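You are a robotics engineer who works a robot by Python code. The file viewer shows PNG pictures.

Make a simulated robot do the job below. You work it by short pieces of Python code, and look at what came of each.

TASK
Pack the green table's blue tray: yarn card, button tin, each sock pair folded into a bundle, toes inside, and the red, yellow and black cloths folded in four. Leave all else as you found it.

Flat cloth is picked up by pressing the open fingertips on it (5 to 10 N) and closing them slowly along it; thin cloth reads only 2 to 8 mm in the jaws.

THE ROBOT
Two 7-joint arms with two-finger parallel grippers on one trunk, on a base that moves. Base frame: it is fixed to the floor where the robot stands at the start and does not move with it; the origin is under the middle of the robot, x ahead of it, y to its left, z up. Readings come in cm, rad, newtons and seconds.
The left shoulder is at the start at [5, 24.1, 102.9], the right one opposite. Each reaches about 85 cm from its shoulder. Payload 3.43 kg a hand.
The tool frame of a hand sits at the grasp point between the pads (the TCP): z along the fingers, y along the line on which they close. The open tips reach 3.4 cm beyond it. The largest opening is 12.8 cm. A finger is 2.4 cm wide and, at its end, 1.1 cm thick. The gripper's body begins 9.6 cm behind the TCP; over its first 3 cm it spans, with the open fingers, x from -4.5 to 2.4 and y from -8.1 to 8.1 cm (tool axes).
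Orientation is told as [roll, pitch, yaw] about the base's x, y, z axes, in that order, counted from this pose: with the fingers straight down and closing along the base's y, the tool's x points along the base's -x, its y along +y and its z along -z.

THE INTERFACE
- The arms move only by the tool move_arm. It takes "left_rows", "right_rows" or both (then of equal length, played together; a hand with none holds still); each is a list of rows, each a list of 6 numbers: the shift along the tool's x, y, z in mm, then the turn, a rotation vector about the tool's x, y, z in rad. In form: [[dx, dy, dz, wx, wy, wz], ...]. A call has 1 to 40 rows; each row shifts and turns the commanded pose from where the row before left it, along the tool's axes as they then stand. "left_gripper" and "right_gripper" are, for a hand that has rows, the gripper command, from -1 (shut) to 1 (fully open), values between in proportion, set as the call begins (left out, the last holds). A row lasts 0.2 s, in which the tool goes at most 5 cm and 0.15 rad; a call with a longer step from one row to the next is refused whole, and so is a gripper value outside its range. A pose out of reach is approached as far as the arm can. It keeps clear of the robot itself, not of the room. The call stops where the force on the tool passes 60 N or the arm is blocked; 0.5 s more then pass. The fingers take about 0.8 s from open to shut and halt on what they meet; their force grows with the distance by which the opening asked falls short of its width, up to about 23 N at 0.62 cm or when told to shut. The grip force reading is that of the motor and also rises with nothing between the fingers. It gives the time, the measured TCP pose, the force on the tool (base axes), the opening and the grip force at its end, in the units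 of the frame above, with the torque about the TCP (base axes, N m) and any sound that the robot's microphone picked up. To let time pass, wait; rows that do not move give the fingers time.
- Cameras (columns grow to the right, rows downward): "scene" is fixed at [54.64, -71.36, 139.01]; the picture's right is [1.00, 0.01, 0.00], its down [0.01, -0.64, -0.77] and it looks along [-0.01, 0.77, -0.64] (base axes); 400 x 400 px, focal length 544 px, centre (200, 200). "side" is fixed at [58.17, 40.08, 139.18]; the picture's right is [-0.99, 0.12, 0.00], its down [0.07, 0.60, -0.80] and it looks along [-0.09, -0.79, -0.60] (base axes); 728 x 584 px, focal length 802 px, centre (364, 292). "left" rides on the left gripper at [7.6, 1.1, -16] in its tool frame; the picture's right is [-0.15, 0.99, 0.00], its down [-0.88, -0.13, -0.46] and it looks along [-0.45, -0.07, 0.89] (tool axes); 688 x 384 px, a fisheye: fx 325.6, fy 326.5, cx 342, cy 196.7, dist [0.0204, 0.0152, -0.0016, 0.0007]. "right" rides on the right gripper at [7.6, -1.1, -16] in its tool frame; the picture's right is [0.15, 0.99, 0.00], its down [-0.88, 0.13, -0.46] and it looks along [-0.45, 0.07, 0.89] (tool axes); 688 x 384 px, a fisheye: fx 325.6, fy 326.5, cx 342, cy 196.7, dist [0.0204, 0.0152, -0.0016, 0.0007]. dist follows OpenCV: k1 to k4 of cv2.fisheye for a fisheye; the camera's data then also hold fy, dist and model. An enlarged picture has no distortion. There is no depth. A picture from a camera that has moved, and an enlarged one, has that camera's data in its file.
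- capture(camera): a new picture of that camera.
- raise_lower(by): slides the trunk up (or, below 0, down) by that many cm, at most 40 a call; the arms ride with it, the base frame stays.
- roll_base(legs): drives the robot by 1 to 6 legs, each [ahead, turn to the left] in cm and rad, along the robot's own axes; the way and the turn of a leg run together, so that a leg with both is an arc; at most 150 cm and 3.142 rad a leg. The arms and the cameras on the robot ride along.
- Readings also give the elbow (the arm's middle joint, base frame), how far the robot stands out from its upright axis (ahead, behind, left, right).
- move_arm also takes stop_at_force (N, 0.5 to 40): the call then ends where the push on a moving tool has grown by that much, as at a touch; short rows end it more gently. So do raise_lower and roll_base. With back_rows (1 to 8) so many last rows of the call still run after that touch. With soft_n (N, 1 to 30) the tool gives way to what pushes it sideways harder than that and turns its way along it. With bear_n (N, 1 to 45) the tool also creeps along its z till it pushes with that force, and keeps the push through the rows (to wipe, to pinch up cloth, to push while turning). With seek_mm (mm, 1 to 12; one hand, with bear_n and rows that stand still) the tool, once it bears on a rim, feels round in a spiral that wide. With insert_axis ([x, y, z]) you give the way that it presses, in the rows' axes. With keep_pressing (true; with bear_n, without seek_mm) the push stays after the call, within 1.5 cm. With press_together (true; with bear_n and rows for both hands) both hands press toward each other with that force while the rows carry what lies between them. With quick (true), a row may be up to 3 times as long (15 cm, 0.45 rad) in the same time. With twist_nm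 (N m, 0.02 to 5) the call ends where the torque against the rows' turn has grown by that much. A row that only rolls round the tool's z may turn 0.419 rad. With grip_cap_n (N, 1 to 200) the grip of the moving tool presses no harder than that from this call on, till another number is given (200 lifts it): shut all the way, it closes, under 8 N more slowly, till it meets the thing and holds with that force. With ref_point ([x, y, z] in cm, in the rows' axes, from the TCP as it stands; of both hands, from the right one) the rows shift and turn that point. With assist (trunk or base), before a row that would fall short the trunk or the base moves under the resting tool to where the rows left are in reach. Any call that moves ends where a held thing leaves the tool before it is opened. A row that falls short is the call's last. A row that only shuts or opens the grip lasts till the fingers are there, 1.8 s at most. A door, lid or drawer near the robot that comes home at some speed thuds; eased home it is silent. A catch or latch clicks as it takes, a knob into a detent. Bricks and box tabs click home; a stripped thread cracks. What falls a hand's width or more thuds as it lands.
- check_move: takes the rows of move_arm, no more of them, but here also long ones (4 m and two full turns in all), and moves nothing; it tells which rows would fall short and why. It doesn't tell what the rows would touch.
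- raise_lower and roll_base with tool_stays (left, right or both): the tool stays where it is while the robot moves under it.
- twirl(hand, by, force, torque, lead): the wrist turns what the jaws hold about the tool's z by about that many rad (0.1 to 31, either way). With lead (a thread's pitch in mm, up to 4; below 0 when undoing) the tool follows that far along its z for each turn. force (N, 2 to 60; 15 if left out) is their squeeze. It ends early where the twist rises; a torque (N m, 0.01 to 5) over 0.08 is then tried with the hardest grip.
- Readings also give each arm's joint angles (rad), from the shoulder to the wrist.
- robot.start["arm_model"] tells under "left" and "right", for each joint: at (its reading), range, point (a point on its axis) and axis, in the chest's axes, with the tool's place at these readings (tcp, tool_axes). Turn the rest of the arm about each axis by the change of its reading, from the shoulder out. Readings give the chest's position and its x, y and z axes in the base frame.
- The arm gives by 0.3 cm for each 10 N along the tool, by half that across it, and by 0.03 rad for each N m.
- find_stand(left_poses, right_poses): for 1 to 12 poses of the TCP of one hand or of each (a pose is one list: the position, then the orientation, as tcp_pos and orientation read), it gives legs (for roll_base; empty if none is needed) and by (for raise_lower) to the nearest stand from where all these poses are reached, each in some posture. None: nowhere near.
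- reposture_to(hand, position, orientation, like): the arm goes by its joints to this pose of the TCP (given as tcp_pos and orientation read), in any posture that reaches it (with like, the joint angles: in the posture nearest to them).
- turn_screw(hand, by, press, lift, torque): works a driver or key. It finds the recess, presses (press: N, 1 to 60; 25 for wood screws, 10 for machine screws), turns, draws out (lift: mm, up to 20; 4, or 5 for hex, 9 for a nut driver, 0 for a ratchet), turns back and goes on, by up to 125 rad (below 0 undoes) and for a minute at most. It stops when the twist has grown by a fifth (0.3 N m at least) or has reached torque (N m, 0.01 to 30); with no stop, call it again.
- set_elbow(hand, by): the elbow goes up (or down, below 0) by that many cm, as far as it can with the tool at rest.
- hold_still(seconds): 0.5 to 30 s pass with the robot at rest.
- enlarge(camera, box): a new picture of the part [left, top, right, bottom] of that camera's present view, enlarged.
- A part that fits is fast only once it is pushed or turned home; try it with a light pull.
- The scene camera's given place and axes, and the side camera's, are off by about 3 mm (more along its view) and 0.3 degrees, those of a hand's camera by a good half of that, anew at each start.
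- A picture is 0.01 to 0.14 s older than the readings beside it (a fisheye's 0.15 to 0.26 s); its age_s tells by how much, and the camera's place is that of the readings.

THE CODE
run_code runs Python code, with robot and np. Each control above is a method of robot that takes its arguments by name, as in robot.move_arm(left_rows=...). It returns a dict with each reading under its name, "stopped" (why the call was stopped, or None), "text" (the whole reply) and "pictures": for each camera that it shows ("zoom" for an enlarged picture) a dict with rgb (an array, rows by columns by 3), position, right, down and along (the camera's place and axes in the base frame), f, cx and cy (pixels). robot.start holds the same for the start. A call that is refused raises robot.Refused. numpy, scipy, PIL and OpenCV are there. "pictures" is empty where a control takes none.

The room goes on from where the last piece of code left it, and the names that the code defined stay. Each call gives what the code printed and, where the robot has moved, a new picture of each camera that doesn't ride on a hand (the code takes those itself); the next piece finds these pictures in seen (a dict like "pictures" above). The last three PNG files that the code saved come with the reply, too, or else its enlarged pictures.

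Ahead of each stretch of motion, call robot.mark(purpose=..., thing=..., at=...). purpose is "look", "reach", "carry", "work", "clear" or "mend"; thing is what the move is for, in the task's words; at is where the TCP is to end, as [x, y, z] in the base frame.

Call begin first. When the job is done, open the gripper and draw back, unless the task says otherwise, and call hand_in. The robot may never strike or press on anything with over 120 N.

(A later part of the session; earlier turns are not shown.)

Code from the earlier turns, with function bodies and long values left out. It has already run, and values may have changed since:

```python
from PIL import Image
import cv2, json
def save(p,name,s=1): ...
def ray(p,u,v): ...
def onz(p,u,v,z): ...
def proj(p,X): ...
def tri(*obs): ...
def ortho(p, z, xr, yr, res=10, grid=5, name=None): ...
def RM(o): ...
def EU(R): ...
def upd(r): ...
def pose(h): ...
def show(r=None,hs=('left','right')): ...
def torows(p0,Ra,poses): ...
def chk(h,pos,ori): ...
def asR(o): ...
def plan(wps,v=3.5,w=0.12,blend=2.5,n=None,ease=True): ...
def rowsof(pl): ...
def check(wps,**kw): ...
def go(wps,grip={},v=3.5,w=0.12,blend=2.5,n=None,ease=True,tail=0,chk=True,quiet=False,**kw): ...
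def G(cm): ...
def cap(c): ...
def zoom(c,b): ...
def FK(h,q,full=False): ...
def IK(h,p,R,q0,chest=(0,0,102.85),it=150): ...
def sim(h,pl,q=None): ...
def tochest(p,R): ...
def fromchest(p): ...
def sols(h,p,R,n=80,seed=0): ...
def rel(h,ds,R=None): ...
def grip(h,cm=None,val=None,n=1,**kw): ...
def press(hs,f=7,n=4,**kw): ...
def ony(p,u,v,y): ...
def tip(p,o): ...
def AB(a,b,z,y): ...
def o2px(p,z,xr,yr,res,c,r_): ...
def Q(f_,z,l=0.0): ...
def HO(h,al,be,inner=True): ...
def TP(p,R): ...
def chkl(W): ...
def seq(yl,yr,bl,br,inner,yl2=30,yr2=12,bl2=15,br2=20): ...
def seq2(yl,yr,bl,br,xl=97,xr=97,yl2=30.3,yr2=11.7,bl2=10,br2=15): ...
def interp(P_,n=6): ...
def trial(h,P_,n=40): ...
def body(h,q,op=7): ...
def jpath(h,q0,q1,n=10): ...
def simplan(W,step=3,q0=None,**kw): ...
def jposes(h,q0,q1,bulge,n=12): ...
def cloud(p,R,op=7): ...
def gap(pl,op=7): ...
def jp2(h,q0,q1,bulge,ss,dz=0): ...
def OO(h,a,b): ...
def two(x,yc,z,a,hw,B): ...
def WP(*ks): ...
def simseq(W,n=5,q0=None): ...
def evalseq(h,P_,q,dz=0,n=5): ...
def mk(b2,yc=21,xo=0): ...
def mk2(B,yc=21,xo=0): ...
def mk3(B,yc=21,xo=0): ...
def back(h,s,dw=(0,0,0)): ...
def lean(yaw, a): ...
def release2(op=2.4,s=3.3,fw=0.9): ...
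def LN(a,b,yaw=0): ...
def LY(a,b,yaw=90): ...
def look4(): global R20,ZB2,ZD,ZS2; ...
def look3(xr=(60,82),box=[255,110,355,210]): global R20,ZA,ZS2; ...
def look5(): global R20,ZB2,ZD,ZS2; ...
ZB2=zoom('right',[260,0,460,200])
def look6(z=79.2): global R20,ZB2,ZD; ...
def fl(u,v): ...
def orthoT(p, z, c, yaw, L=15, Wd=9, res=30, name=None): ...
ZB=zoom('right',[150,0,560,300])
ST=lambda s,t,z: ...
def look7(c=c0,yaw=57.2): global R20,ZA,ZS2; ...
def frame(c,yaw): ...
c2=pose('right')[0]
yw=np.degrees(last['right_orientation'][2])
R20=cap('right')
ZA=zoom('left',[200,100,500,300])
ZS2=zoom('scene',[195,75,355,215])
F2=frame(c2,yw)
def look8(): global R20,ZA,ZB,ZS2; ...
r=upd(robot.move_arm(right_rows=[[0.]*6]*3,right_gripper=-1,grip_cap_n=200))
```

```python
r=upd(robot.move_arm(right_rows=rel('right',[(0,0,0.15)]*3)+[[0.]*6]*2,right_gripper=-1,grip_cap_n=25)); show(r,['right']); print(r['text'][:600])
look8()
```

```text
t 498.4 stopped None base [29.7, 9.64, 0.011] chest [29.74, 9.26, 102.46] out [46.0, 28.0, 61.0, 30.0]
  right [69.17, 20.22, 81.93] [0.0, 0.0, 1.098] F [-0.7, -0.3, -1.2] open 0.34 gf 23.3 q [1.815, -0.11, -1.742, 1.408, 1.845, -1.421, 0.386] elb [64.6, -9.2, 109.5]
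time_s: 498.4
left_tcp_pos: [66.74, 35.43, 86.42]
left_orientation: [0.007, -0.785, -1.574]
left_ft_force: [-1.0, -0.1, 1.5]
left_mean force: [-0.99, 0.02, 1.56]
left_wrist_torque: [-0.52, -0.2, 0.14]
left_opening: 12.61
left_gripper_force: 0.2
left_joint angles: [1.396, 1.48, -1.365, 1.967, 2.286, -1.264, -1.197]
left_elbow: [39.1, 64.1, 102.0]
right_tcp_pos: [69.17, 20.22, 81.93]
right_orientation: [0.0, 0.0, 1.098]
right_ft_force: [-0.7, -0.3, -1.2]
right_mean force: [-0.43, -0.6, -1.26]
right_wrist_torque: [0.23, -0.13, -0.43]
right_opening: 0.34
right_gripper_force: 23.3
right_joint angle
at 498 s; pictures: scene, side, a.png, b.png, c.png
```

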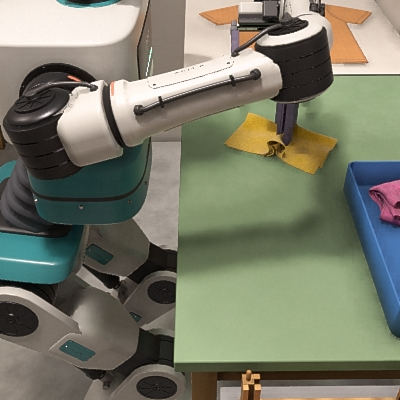

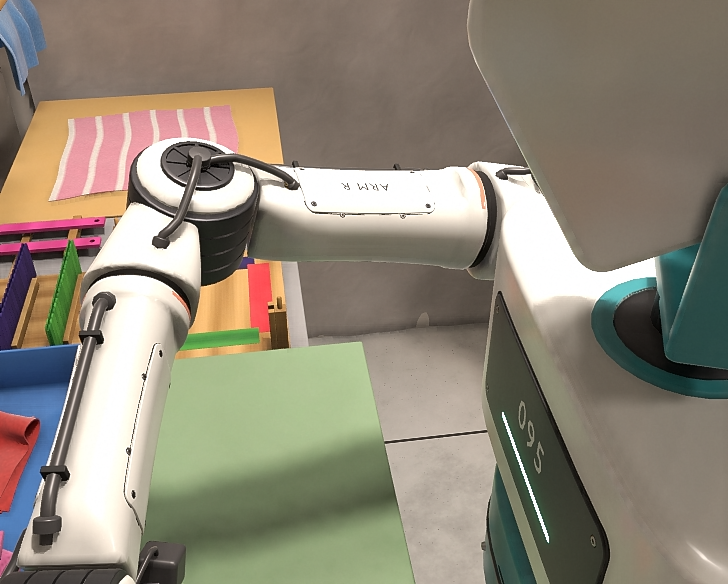

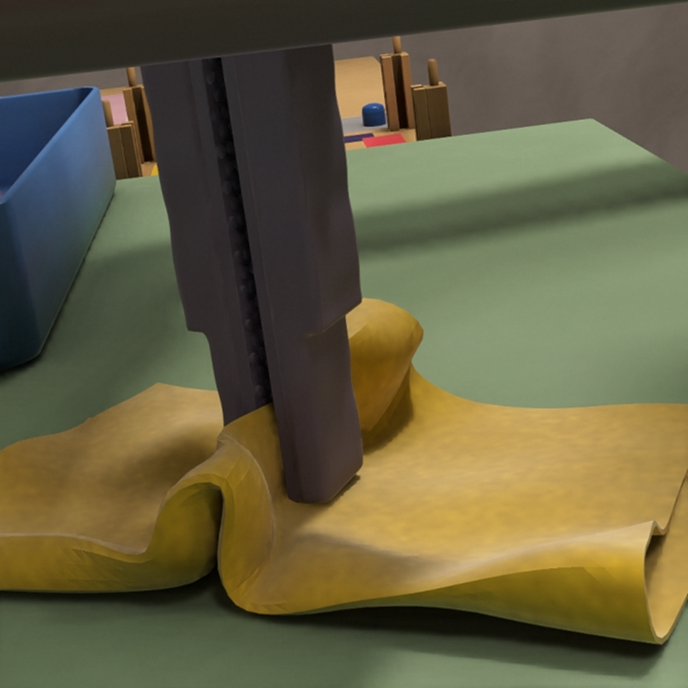

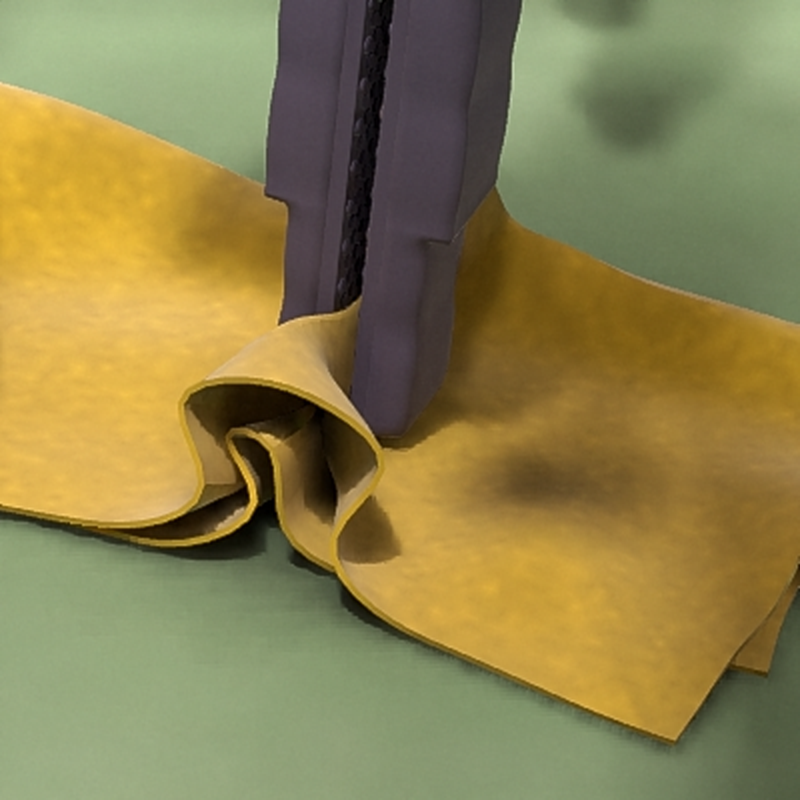

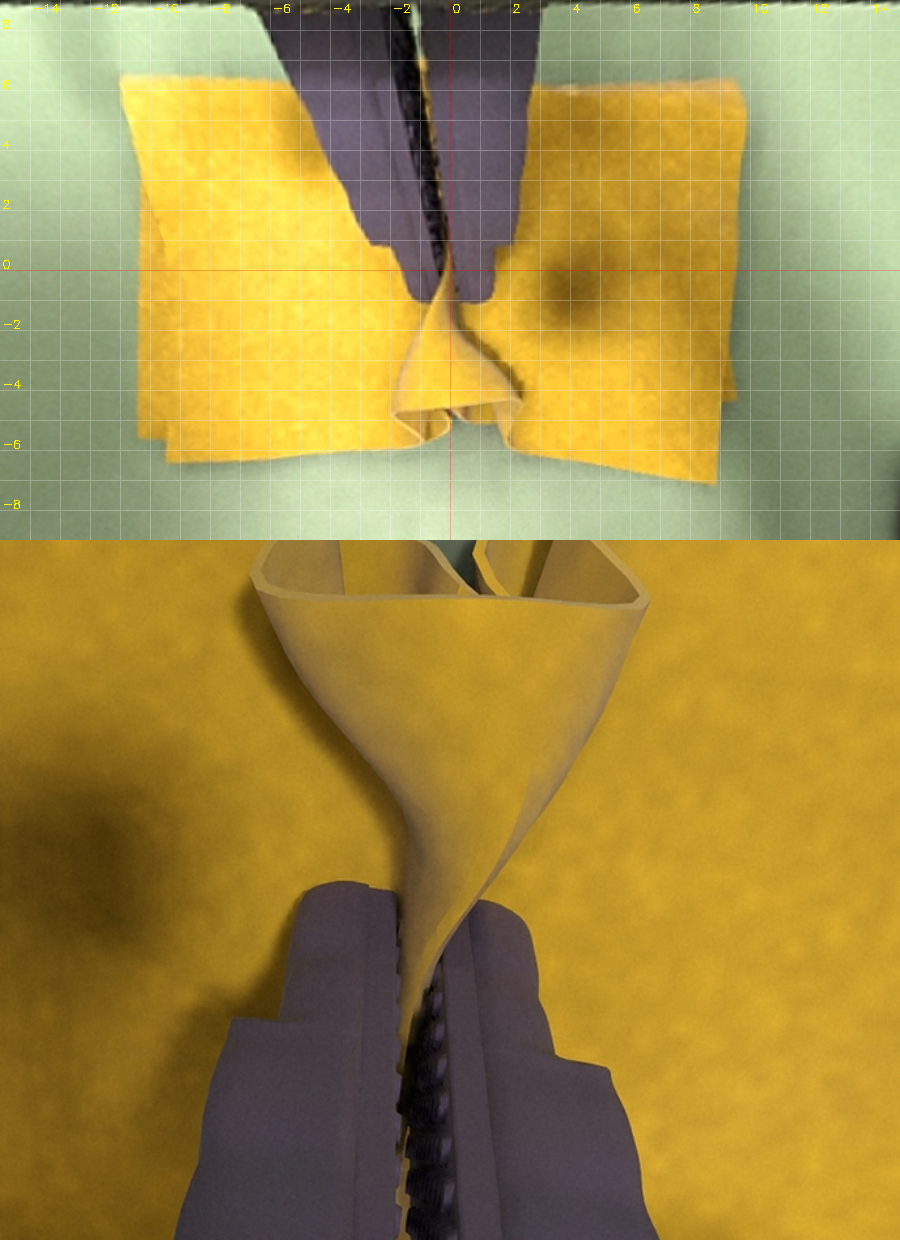

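```python
p=pose('right')[0]
robot.mark(purpose='work',thing='yellow cloth',at=[69.5,16,95.6])
go({'right':[TP([p[0],p[1],88.5],LY(0,0,66)),TP([69.5,16,92.2],LY(0,0,82))]},v=1.6,w=0.07,blend=2,tail=2,grip_cap_n=200)
R20=cap('right'); ZS2=zoom('scene',[235,60,345,170]); ZA=zoom('left',[260,130,440,290])
Image.fromarray(np.asarray(ZA['rgb']).astype(np.uint8)[::-1,::-1]).save('a.png'); save(ZS2,'b.png',2); save(R20,'c.png',1.2)
```

```text
t 501.5 stopped None base [29.7, 9.64, 0.011] chest [29.74, 9.26, 102.47] out [47.0, 28.0, 61.0, 29.0]
  right [69.51, 16.03, 95.65] [0.0, 0.002, 1.431] F [-1.0, 1.3, -2.1] open 0.34 gf 23.0 q [1.979, 0.012, -1.522, 1.395, 1.967, -1.693, -0.009] elb [63.3, -13.0, 114.9]
at 502 s; pictures: scene, side, a.png, b.png, c.png
```

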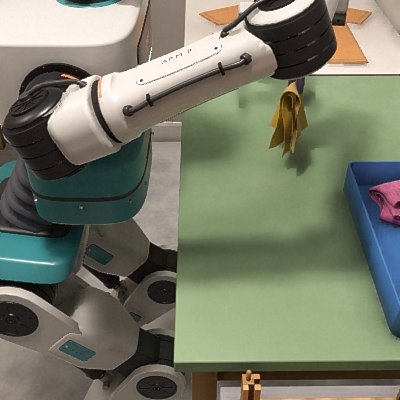

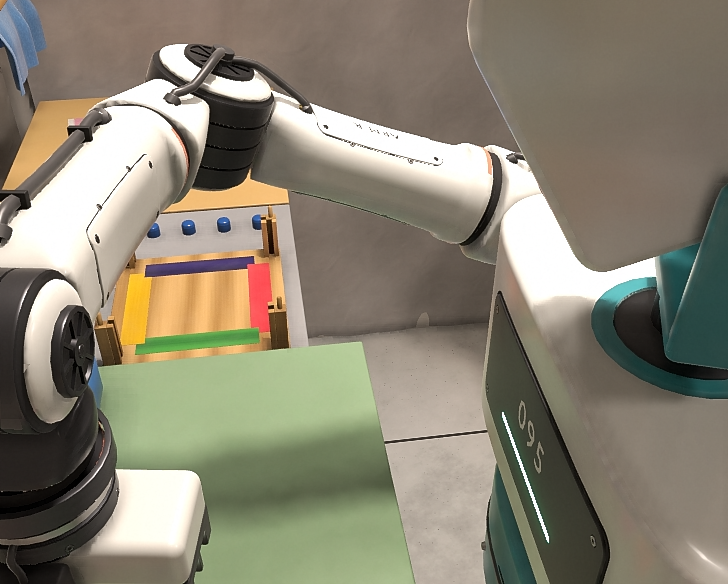

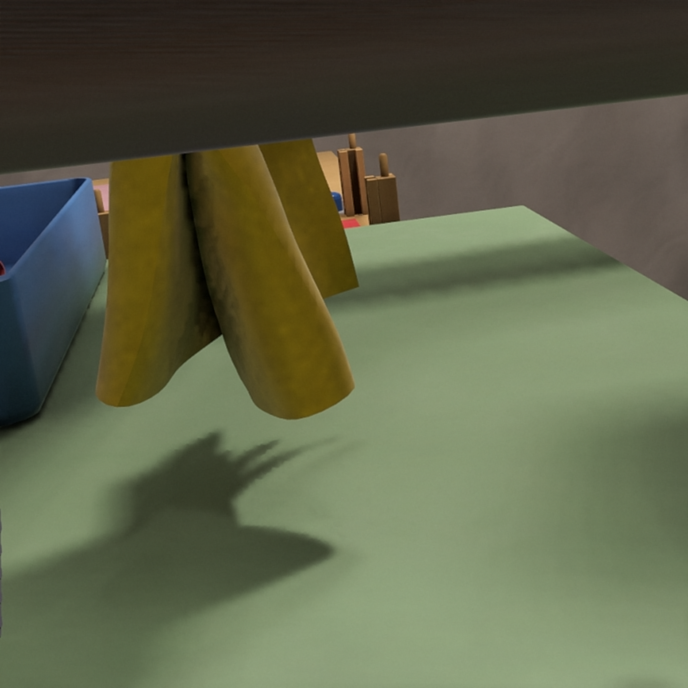

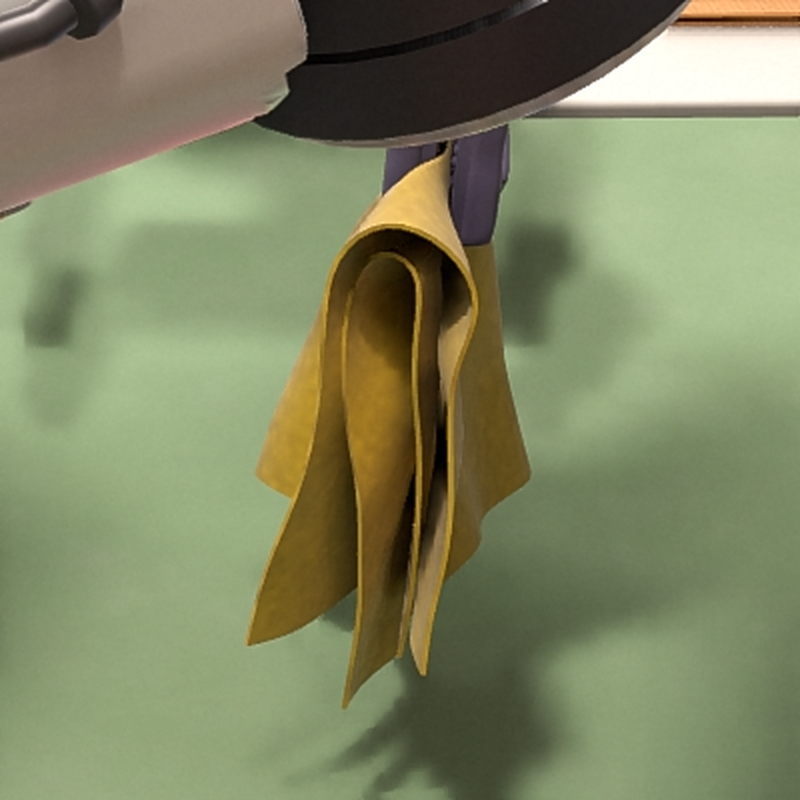

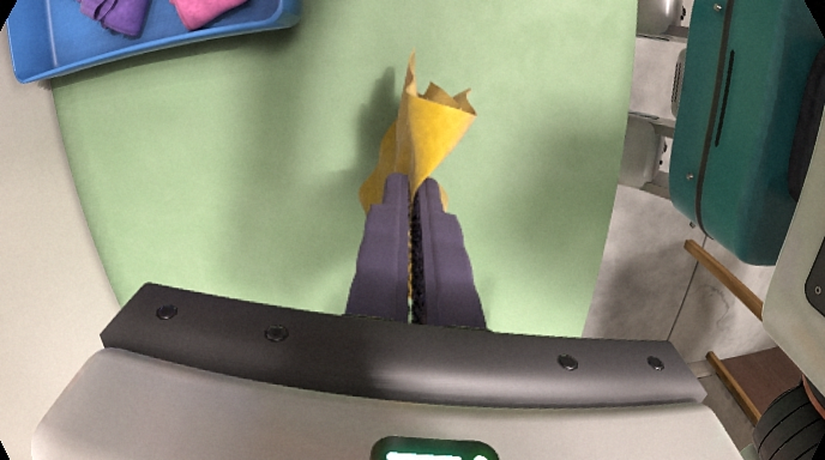

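```python
ZB=zoom('right',[290,20,430,160]); save(ZB,'c.png',1.2)
print(tri((ZS2,248/2,645/2),(R20,470/1.2,90/1.2)))
print(tri((ZS2,345/2,708/2),(R20,432/1.2,82/1.2)))
print(tri((ZS2,425/2,675/2),(R20,413/1.2,50/1.2)))
H_,W_=ZA['rgb'].shape[:2]
print(tri((ZS2,248/2,645/2),(ZA,W_-358,H_-286)))
print('tubeA',tri((ZS2,255/2,473/2),(ZA,W_-353,H_-385)))
print('tubeB',tri((ZS2,530/2,475/2),(ZA,W_-97,H_-390)))
```

```text
(array([65.8 , 11.01, 83.49]), [0.49, 0.49])
(array([68.38, 10.69, 81.75]), [0.45, 0.45])
(array([69.82,  8.32, 84.36]), [0.43, 0.43])
(array([65.77, 11.32, 83.1 ]), [0.56, 0.56])
tubeA (array([66.81, 20.57, 82.41]), [0.56, 0.56])
tubeB (array([73.99, 19.23, 83.02]), [0.55, 0.55])
at 502 s; pictures: c.png
```

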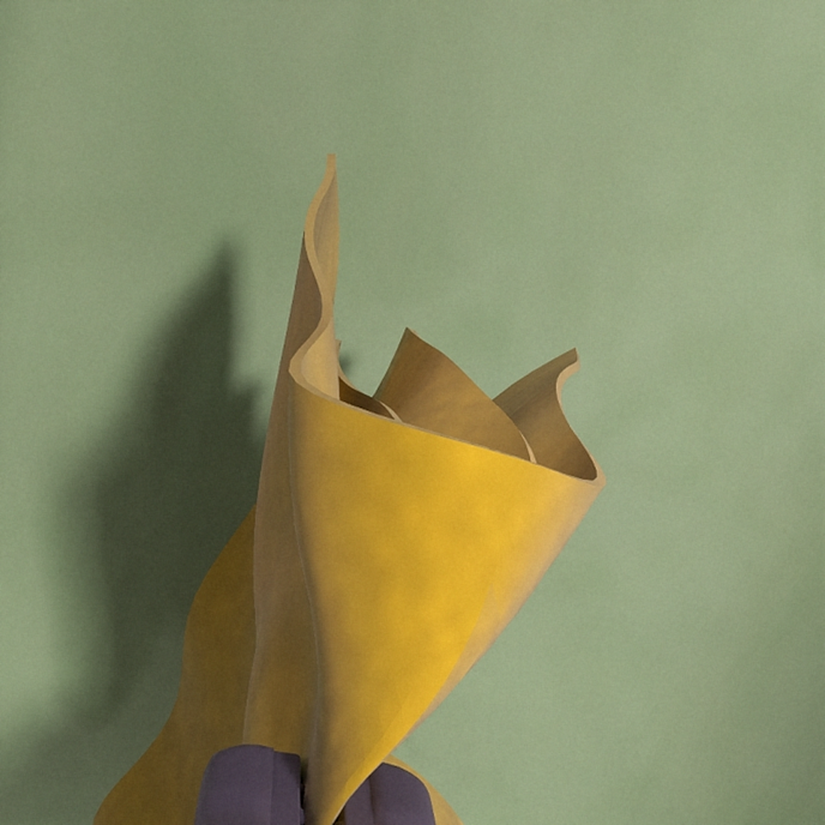

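```python
Y=-15.0; yw=87
W={'right':[TP([71.3,-6,91.6],LY(0,0,86)),TP([72.0,Y,90.2],LY(0,0,yw)),TP([76.3,Y,89.3],LY(0,0,yw)),TP([80.5,Y,88.0],LY(10,0,yw)),TP([83,Y,87.3],LY(14,0,yw))]}
simplan(W,v=2.0,w=0.07,blend=2,step=5)
robot.mark(purpose='carry',thing='yellow cloth',at=[93,Y,85.5])
go(W,v=2.0,w=0.07,blend=2,tail=2)
look4()
```

```text
right 24 rows
   0 True tcp [69.56 15.38 95.63] q [ 1.98  0.03 -1.52  1.42  1.97 -1.69 -0.01] minz 92.2 maxx 78.2 el [ 63. -14. 115.] wr [ 70.  15. 119.]
   5 True tcp [70.31  6.16 95.36] q [ 1.96  0.32 -1.52  1.65  1.96 -1.71 -0.09] minz 92.0 maxx 78.9 el [ 63. -22. 114.] wr [ 70.   6. 119.]
  10 True tcp [71.11 -3.66 95.07] q [ 1.95  0.61 -1.52  1.79  1.94 -1.76 -0.26] minz 91.7 maxx 79.5 el [ 60. -31. 112.] wr [ 71.  -4. 119.]
  15 True tcp [ 71.94 -13.32  93.85] q [ 1.92  0.87 -1.53  1.85  1.88 -1.8  -0.49] minz 90.4 maxx 80.3 el [ 55. -37. 110.] wr [ 72. -13. 117.]
  20 True tcp [ 79.97 -15.02  91.67] q [ 1.84  0.69 -1.59  1.37  1.84 -1.86 -0.79] minz 87.7 maxx 89.9 el [ 59. -33. 109.] wr [ 83. -15. 115.]
  23 True tcp [ 83.82 -15.04  90.6 ] q [ 1.79  0.5  -1.62  0.98  1.84 -1.93 -0.99] minz 86.2 maxx 95.0 el [ 63. -28. 109.] wr [ 90. -15. 113.]
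t 507.4 stopped None base [29.7, 9.64, 0.011] chest [29.73, 9.26, 102.47] out [65.0, 28.0, 61.0, 43.0]
  right [83.67, -15.1, 90.52] [0.243, 0.003, 1.518] F [-0.1, -0.1, -2.7] open 0.34 gf 22.3 q [1.787, 0.504, -1.609, 0.993, 1.827, -1.937, -0.981] elb [62.5, -27.8, 108.4]
at 507 s; pictures: scene, side, za.png, zb.png, zc.png
```

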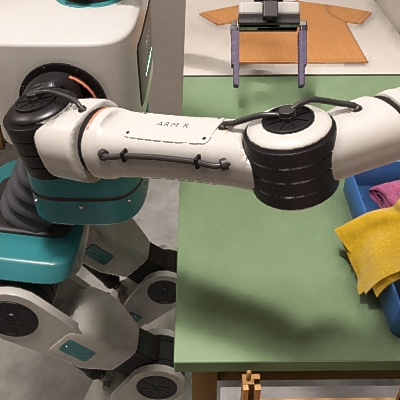

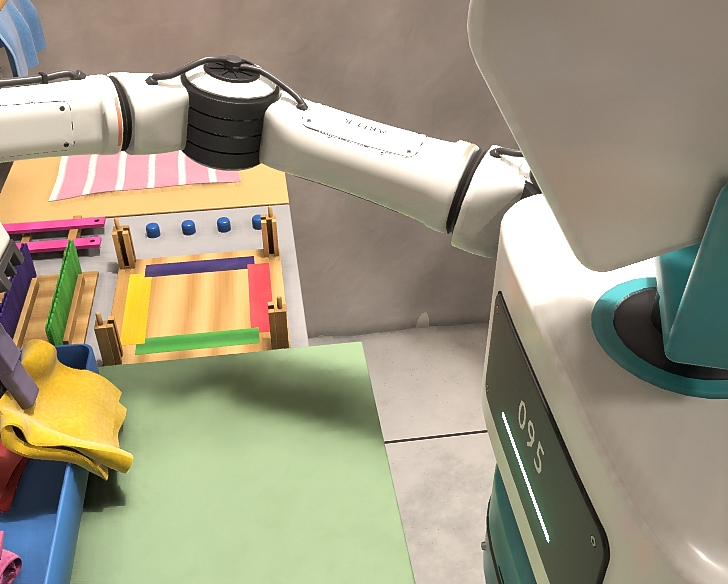

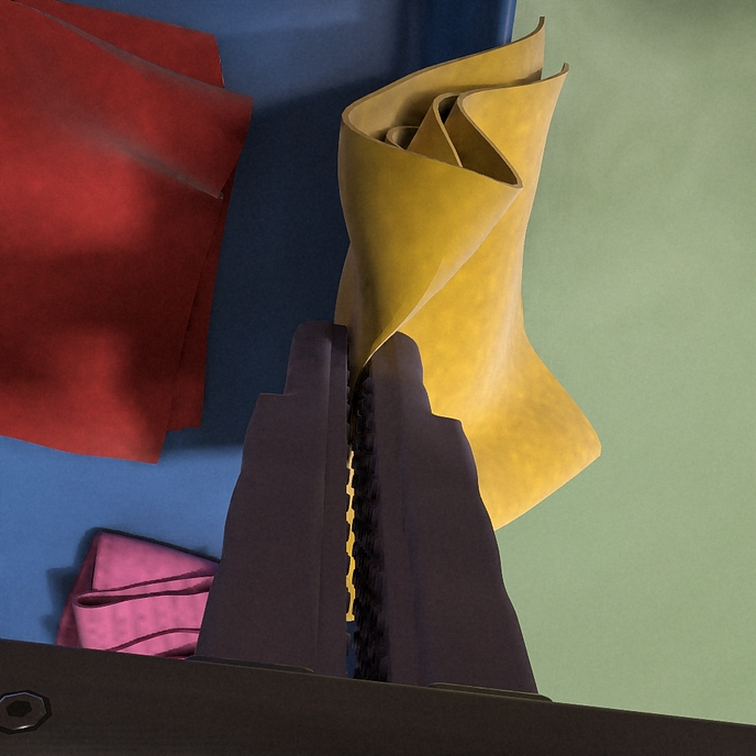

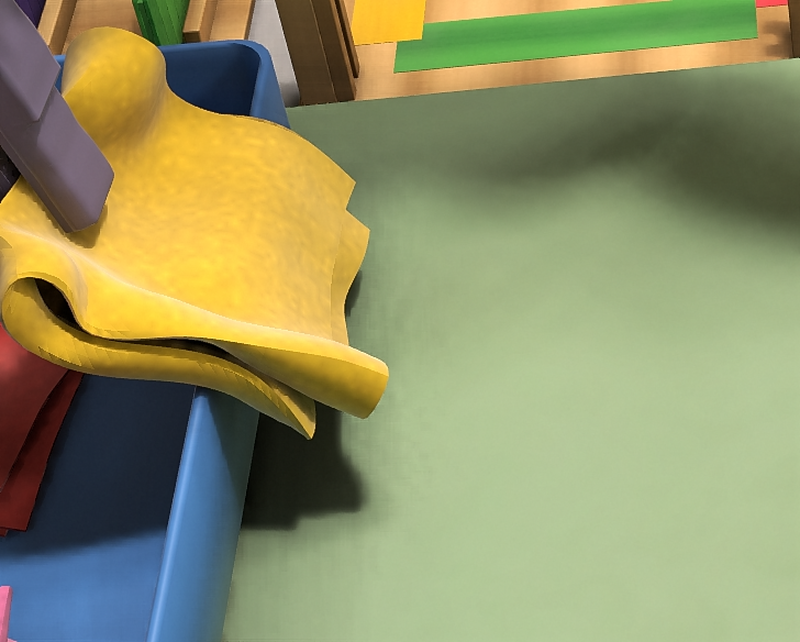

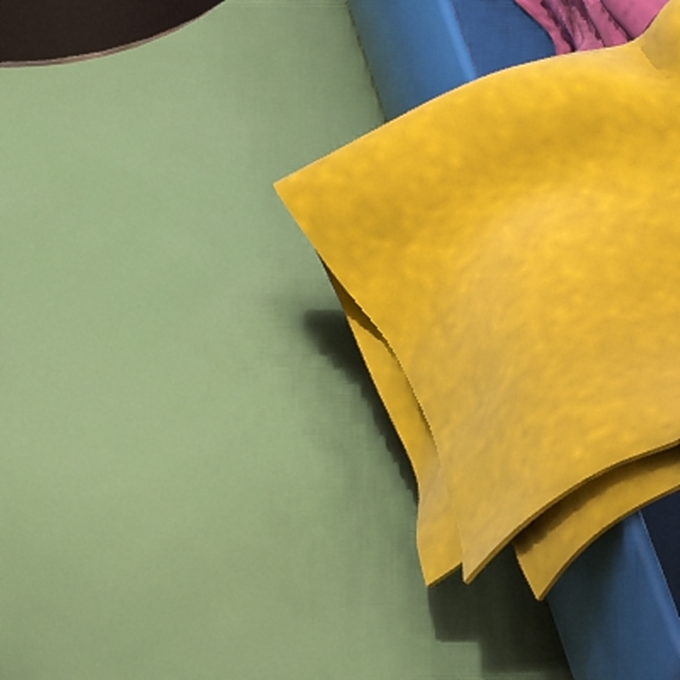

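```python
W={'right':[TP([86,Y,86.7],LY(8,0,yw)),TP([90.2,Y,86.0],LY(1,0,yw)),TP([91.6,Y,84.4],LY(-1,0,yw))]}
simplan(W,v=1.3,w=0.05,blend=1.5,step=3)
go(W,v=1.3,w=0.05,blend=1.5,tail=2)
look6()
```

```text
right 9 rows
   0 True tcp [ 84.08 -15.09  90.46] q [ 1.79  0.5  -1.61  0.99  1.82 -1.92 -0.99] minz 86.1 maxx 95.0 el [ 62. -28. 108.] wr [ 89. -15. 113.]
   3 True tcp [ 87.37 -15.02  89.91] q [ 1.79  0.48 -1.61  0.94  1.75 -1.82 -1.03] minz 86.0 maxx 97.0 el [ 63. -27. 108.] wr [ 90. -15. 113.]
   6 True tcp [ 90.7  -15.01  88.73] q [ 1.77  0.45 -1.62  0.89  1.69 -1.71 -1.07] minz 85.3 maxx 99.1 el [ 63. -26. 108.] wr [ 91. -15. 112.]
   8 True tcp [ 91.54 -15.    87.8 ] q [ 1.75  0.44 -1.63  0.88  1.67 -1.68 -1.07] minz 84.3 maxx 99.7 el [ 63. -26. 108.] wr [ 91. -15. 111.]
t 509.8 stopped None base [29.7, 9.64, 0.011] chest [29.74, 9.26, 102.48] out [68.0, 28.0, 61.0, 41.0]
  right [91.62, -15.01, 87.77] [-0.014, -0.005, 1.513] F [-0.6, 0.1, -1.0] open 0.34 gf 22.9 q [1.751, 0.436, -1.627, 0.862, 1.681, -1.677, -1.077] elb [63.5, -25.9, 107.5]
at 510 s; pictures: scene, side, za.png, zb.png, o1.png
```

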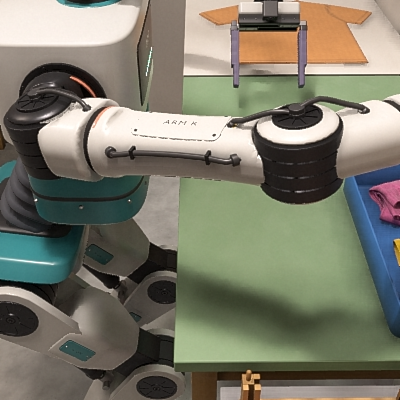

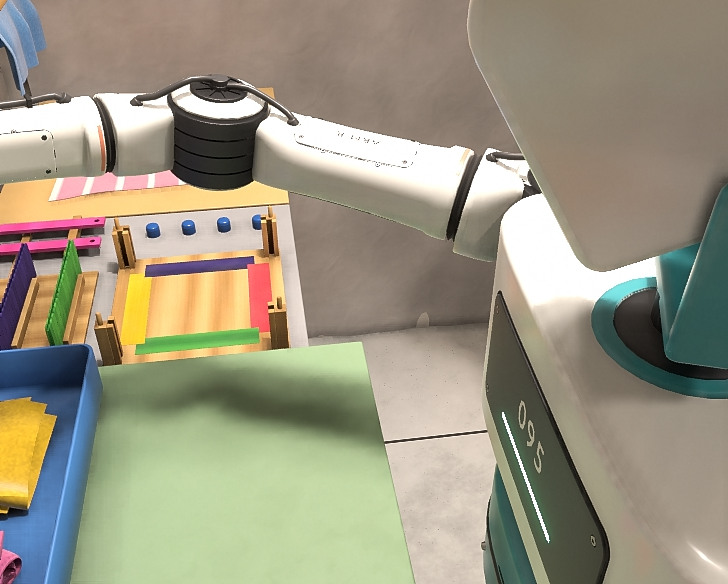

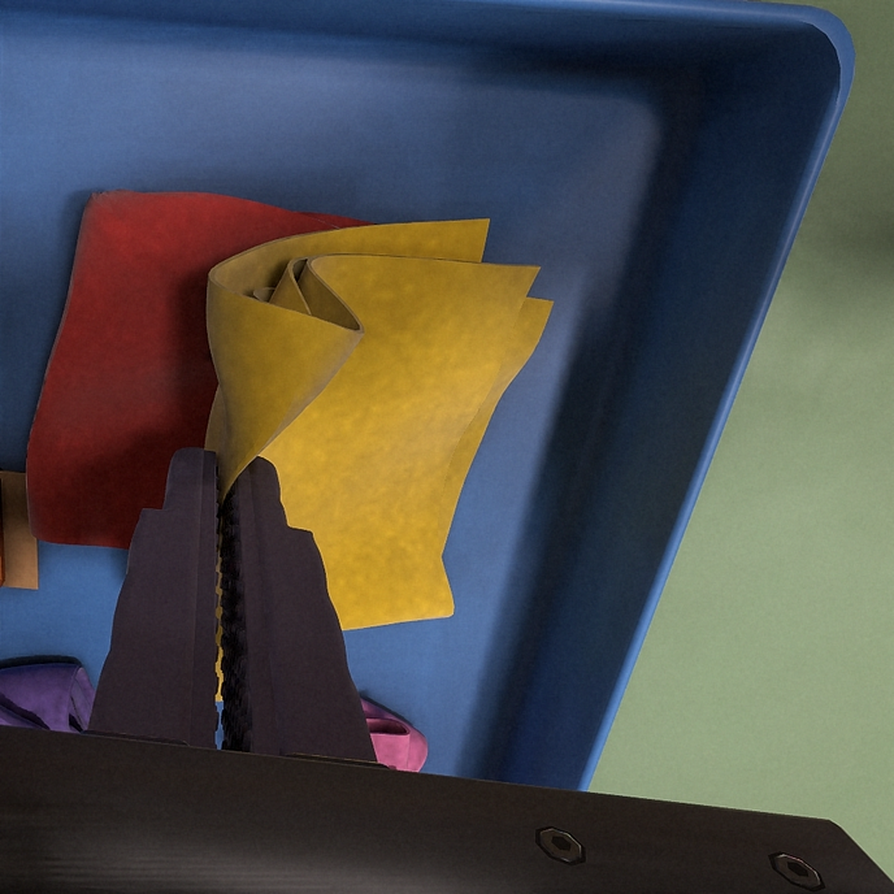

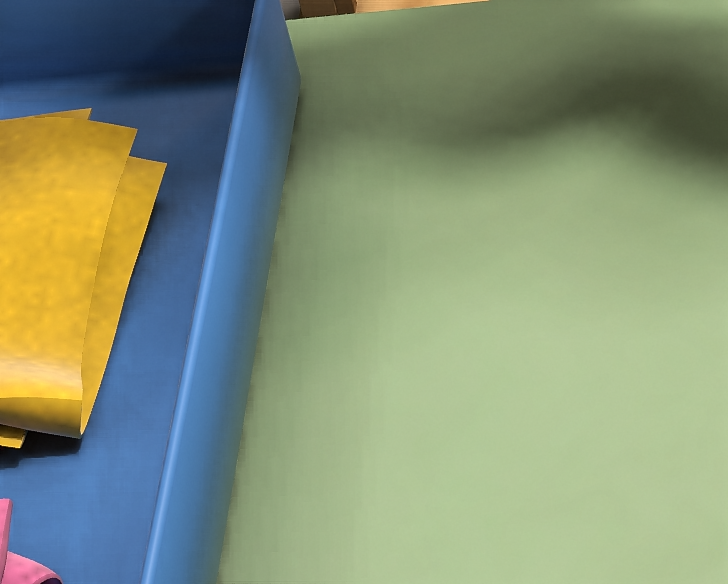

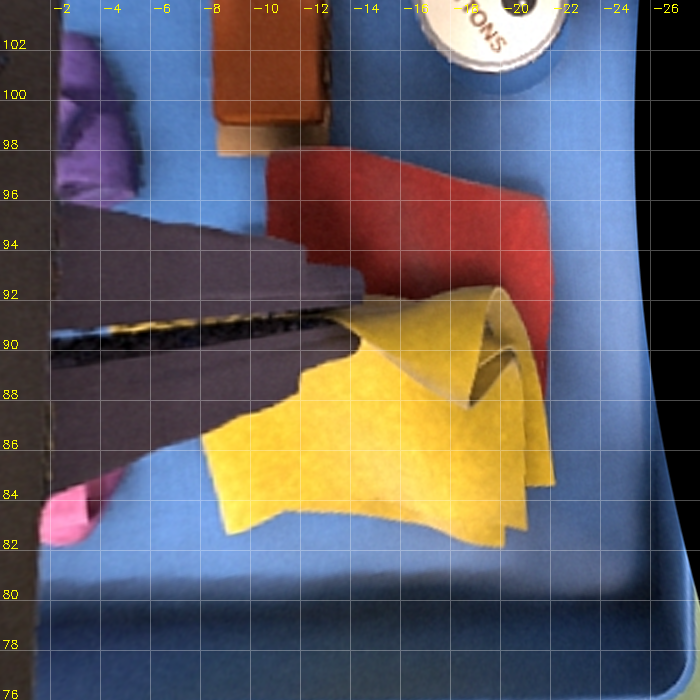

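```python
go({'right':[TP([93.0,Y,83.1],LY(-4,0,yw)),TP([94.0,Y,82.2],LY(-7,0,yw))]},v=0.9,w=0.04,blend=1,tail=1)
look6(); ZK=ZB2
robot.mark(purpose='clear',thing='yellow cloth',at=[94,Y,91])
W={'right':[TP([95.6,Y,84.0],LY(-15,0,yw)),TP([96.5,Y,87.0],LY(-22,0,yw))]}
simplan(W,v=1.1,w=0.06,blend=1)
rows=rowsof(plan(W,v=1.1,w=0.06,blend=1)); print(robot.check_move(**rows)['text'])
```

```text
t 511.6 stopped None base [29.7, 9.64, 0.011] chest [29.74, 9.26, 102.41] out [69.0, 28.0, 61.0, 43.0]
  right [93.57, -14.97, 85.57] [-0.127, 0.004, 1.518] F [-1.1, 0.4, -2.0] open 0.34 gf 23.3 q [1.738, 0.471, -1.681, 0.951, 1.642, -1.522, -1.035] elb [63.2, -26.9, 106.9]
right 7 rows
   0 True tcp [ 93.74 -14.97  85.82] q [ 1.74  0.48 -1.68  0.97  1.63 -1.51 -1.02] minz 81.8 maxx 100.6 el [ 63. -27. 107.] wr [ 90. -15. 109.]
   3 True tcp [ 94.84 -14.95  88.04] q [ 1.78  0.55 -1.68  1.12  1.56 -1.41 -0.94] minz 83.5 maxx 100.2 el [ 62. -29. 108.] wr [ 88. -15. 111.]
   6 True tcp [ 95.23 -14.93  90.15] q [ 1.82  0.59 -1.68  1.21  1.51 -1.37 -0.88] minz 85.3 maxx 100.8 el [ 61. -30. 109.] wr [ 86. -14. 112.]
   6 True tcp [ 95.23 -14.93  90.15] q [ 1.82  0.59 -1.68  1.21  1.51 -1.37 -0.88] minz 85.3 maxx 100.8 el [ 61. -30. 109.] wr [ 86. -14. 112.]
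every row is in reach
at 512 s; pictures: scene, side, za.png, zb.png, o1.png
```

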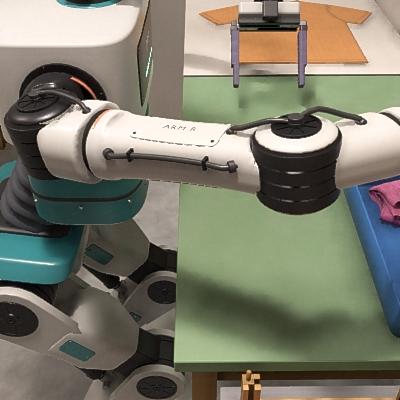

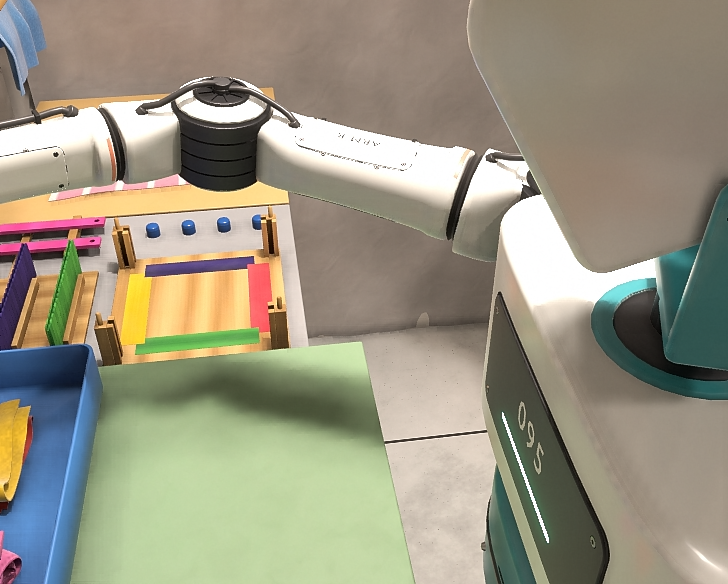

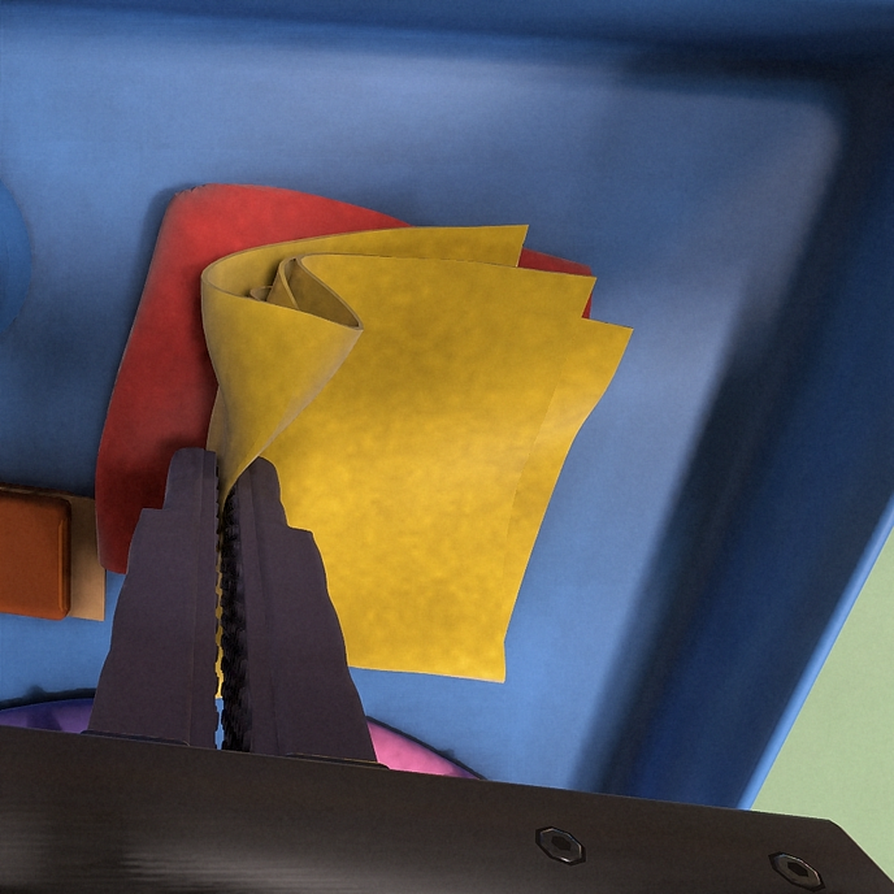

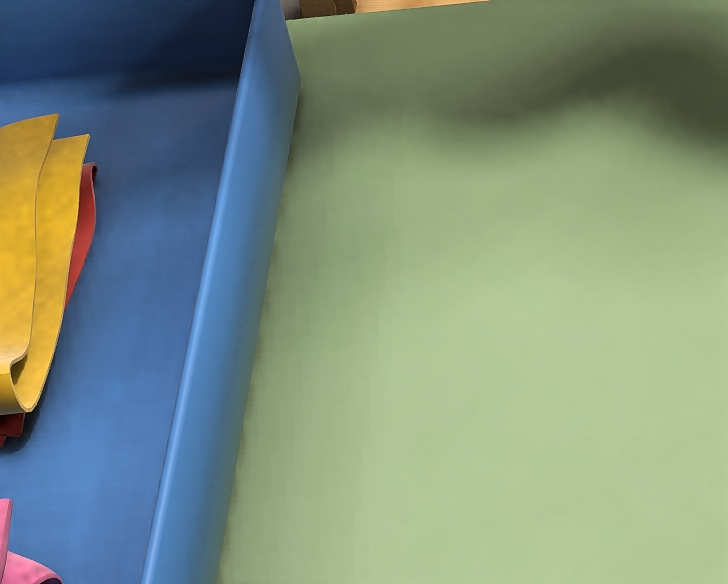

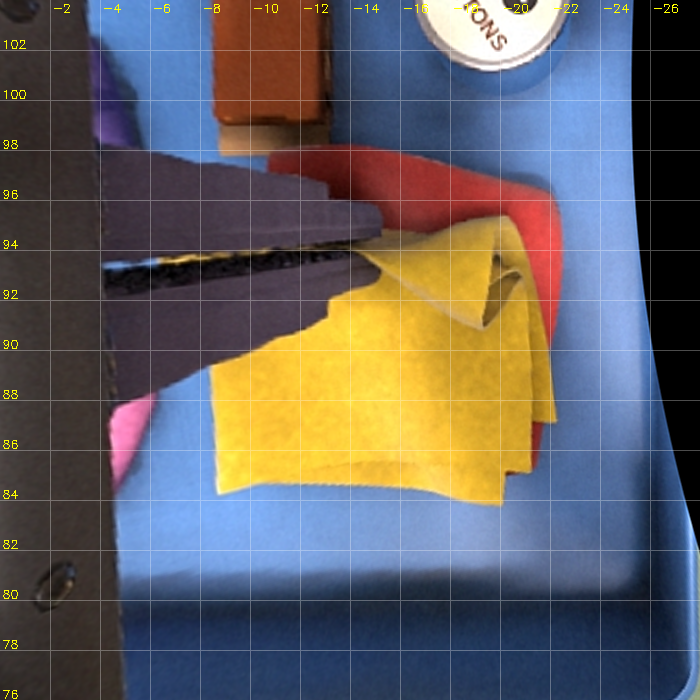

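```python
W={'right':[TP([95.8,Y,82.6],LY(-12,0,yw)),TP([97.6,Y,83.5],LY(-18,0,yw)),TP([97.6,Y,87.5],LY(-23,0,yw))]}
simplan(W,v=1.0,w=0.05,blend=0.8)
rows=rowsof(plan(W,v=1.0,w=0.05,blend=0.8)); t=robot.check_move(**rows)['text']; print(t)
assert 'every row' in t
r=upd(robot.move_arm(right_rows=[[0.]*6]+rows['right_rows']+[[0.]*6],right_gripper=G(4),grip_cap_n=200)); show(r,['right'])
look6(80.3)
```

```text
right 10 rows
   0 True tcp [ 93.86 -14.97  85.64] q [ 1.74  0.47 -1.68  0.96  1.64 -1.51 -1.03] minz 81.6 maxx 100.7 el [ 63. -27. 107.] wr [ 91. -15. 109.]
   3 True tcp [ 95.94 -14.95  86.41] q [ 1.75  0.5  -1.68  1.02  1.57 -1.4  -0.99] minz 81.9 maxx 101.4 el [ 63. -28. 107.] wr [ 90. -15. 109.]
   6 True tcp [ 96.41 -14.94  88.71] q [ 1.79  0.55 -1.68  1.11  1.52 -1.36 -0.93] minz 83.9 maxx 101.9 el [ 62. -29. 108.] wr [ 88. -15. 111.]
   9 True tcp [ 96.28 -14.93  90.63] q [ 1.82  0.57 -1.68  1.17  1.51 -1.36 -0.9 ] minz 85.7 maxx 101.8 el [ 61. -30. 109.] wr [ 87. -14. 112.]
   9 True tcp [ 96.28 -14.93  90.63] q [ 1.82  0.57 -1.68  1.17  1.51 -1.36 -0.9 ] minz 85.7 maxx 101.8 el [ 61. -30. 109.] wr [ 87. -14. 112.]
every row is in reach
t 514.5 stopped None base [29.7, 9.64, 0.011] chest [29.73, 9.25, 102.4] out [71.0, 28.0, 61.0, 46.0]
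  right [96.25, -14.96, 90.64] [-0.401, -0.005, 1.522] F [-1.6, 0.5, -0.7] open 4.05 gf 0.1 q [1.801, 0.576, -1.648, 1.169, 1.489, -1.37, -0.908] elb [61.4, -29.8, 108.4]
at 515 s; pictures: scene, side, za.png, zb.png, o1.png
```

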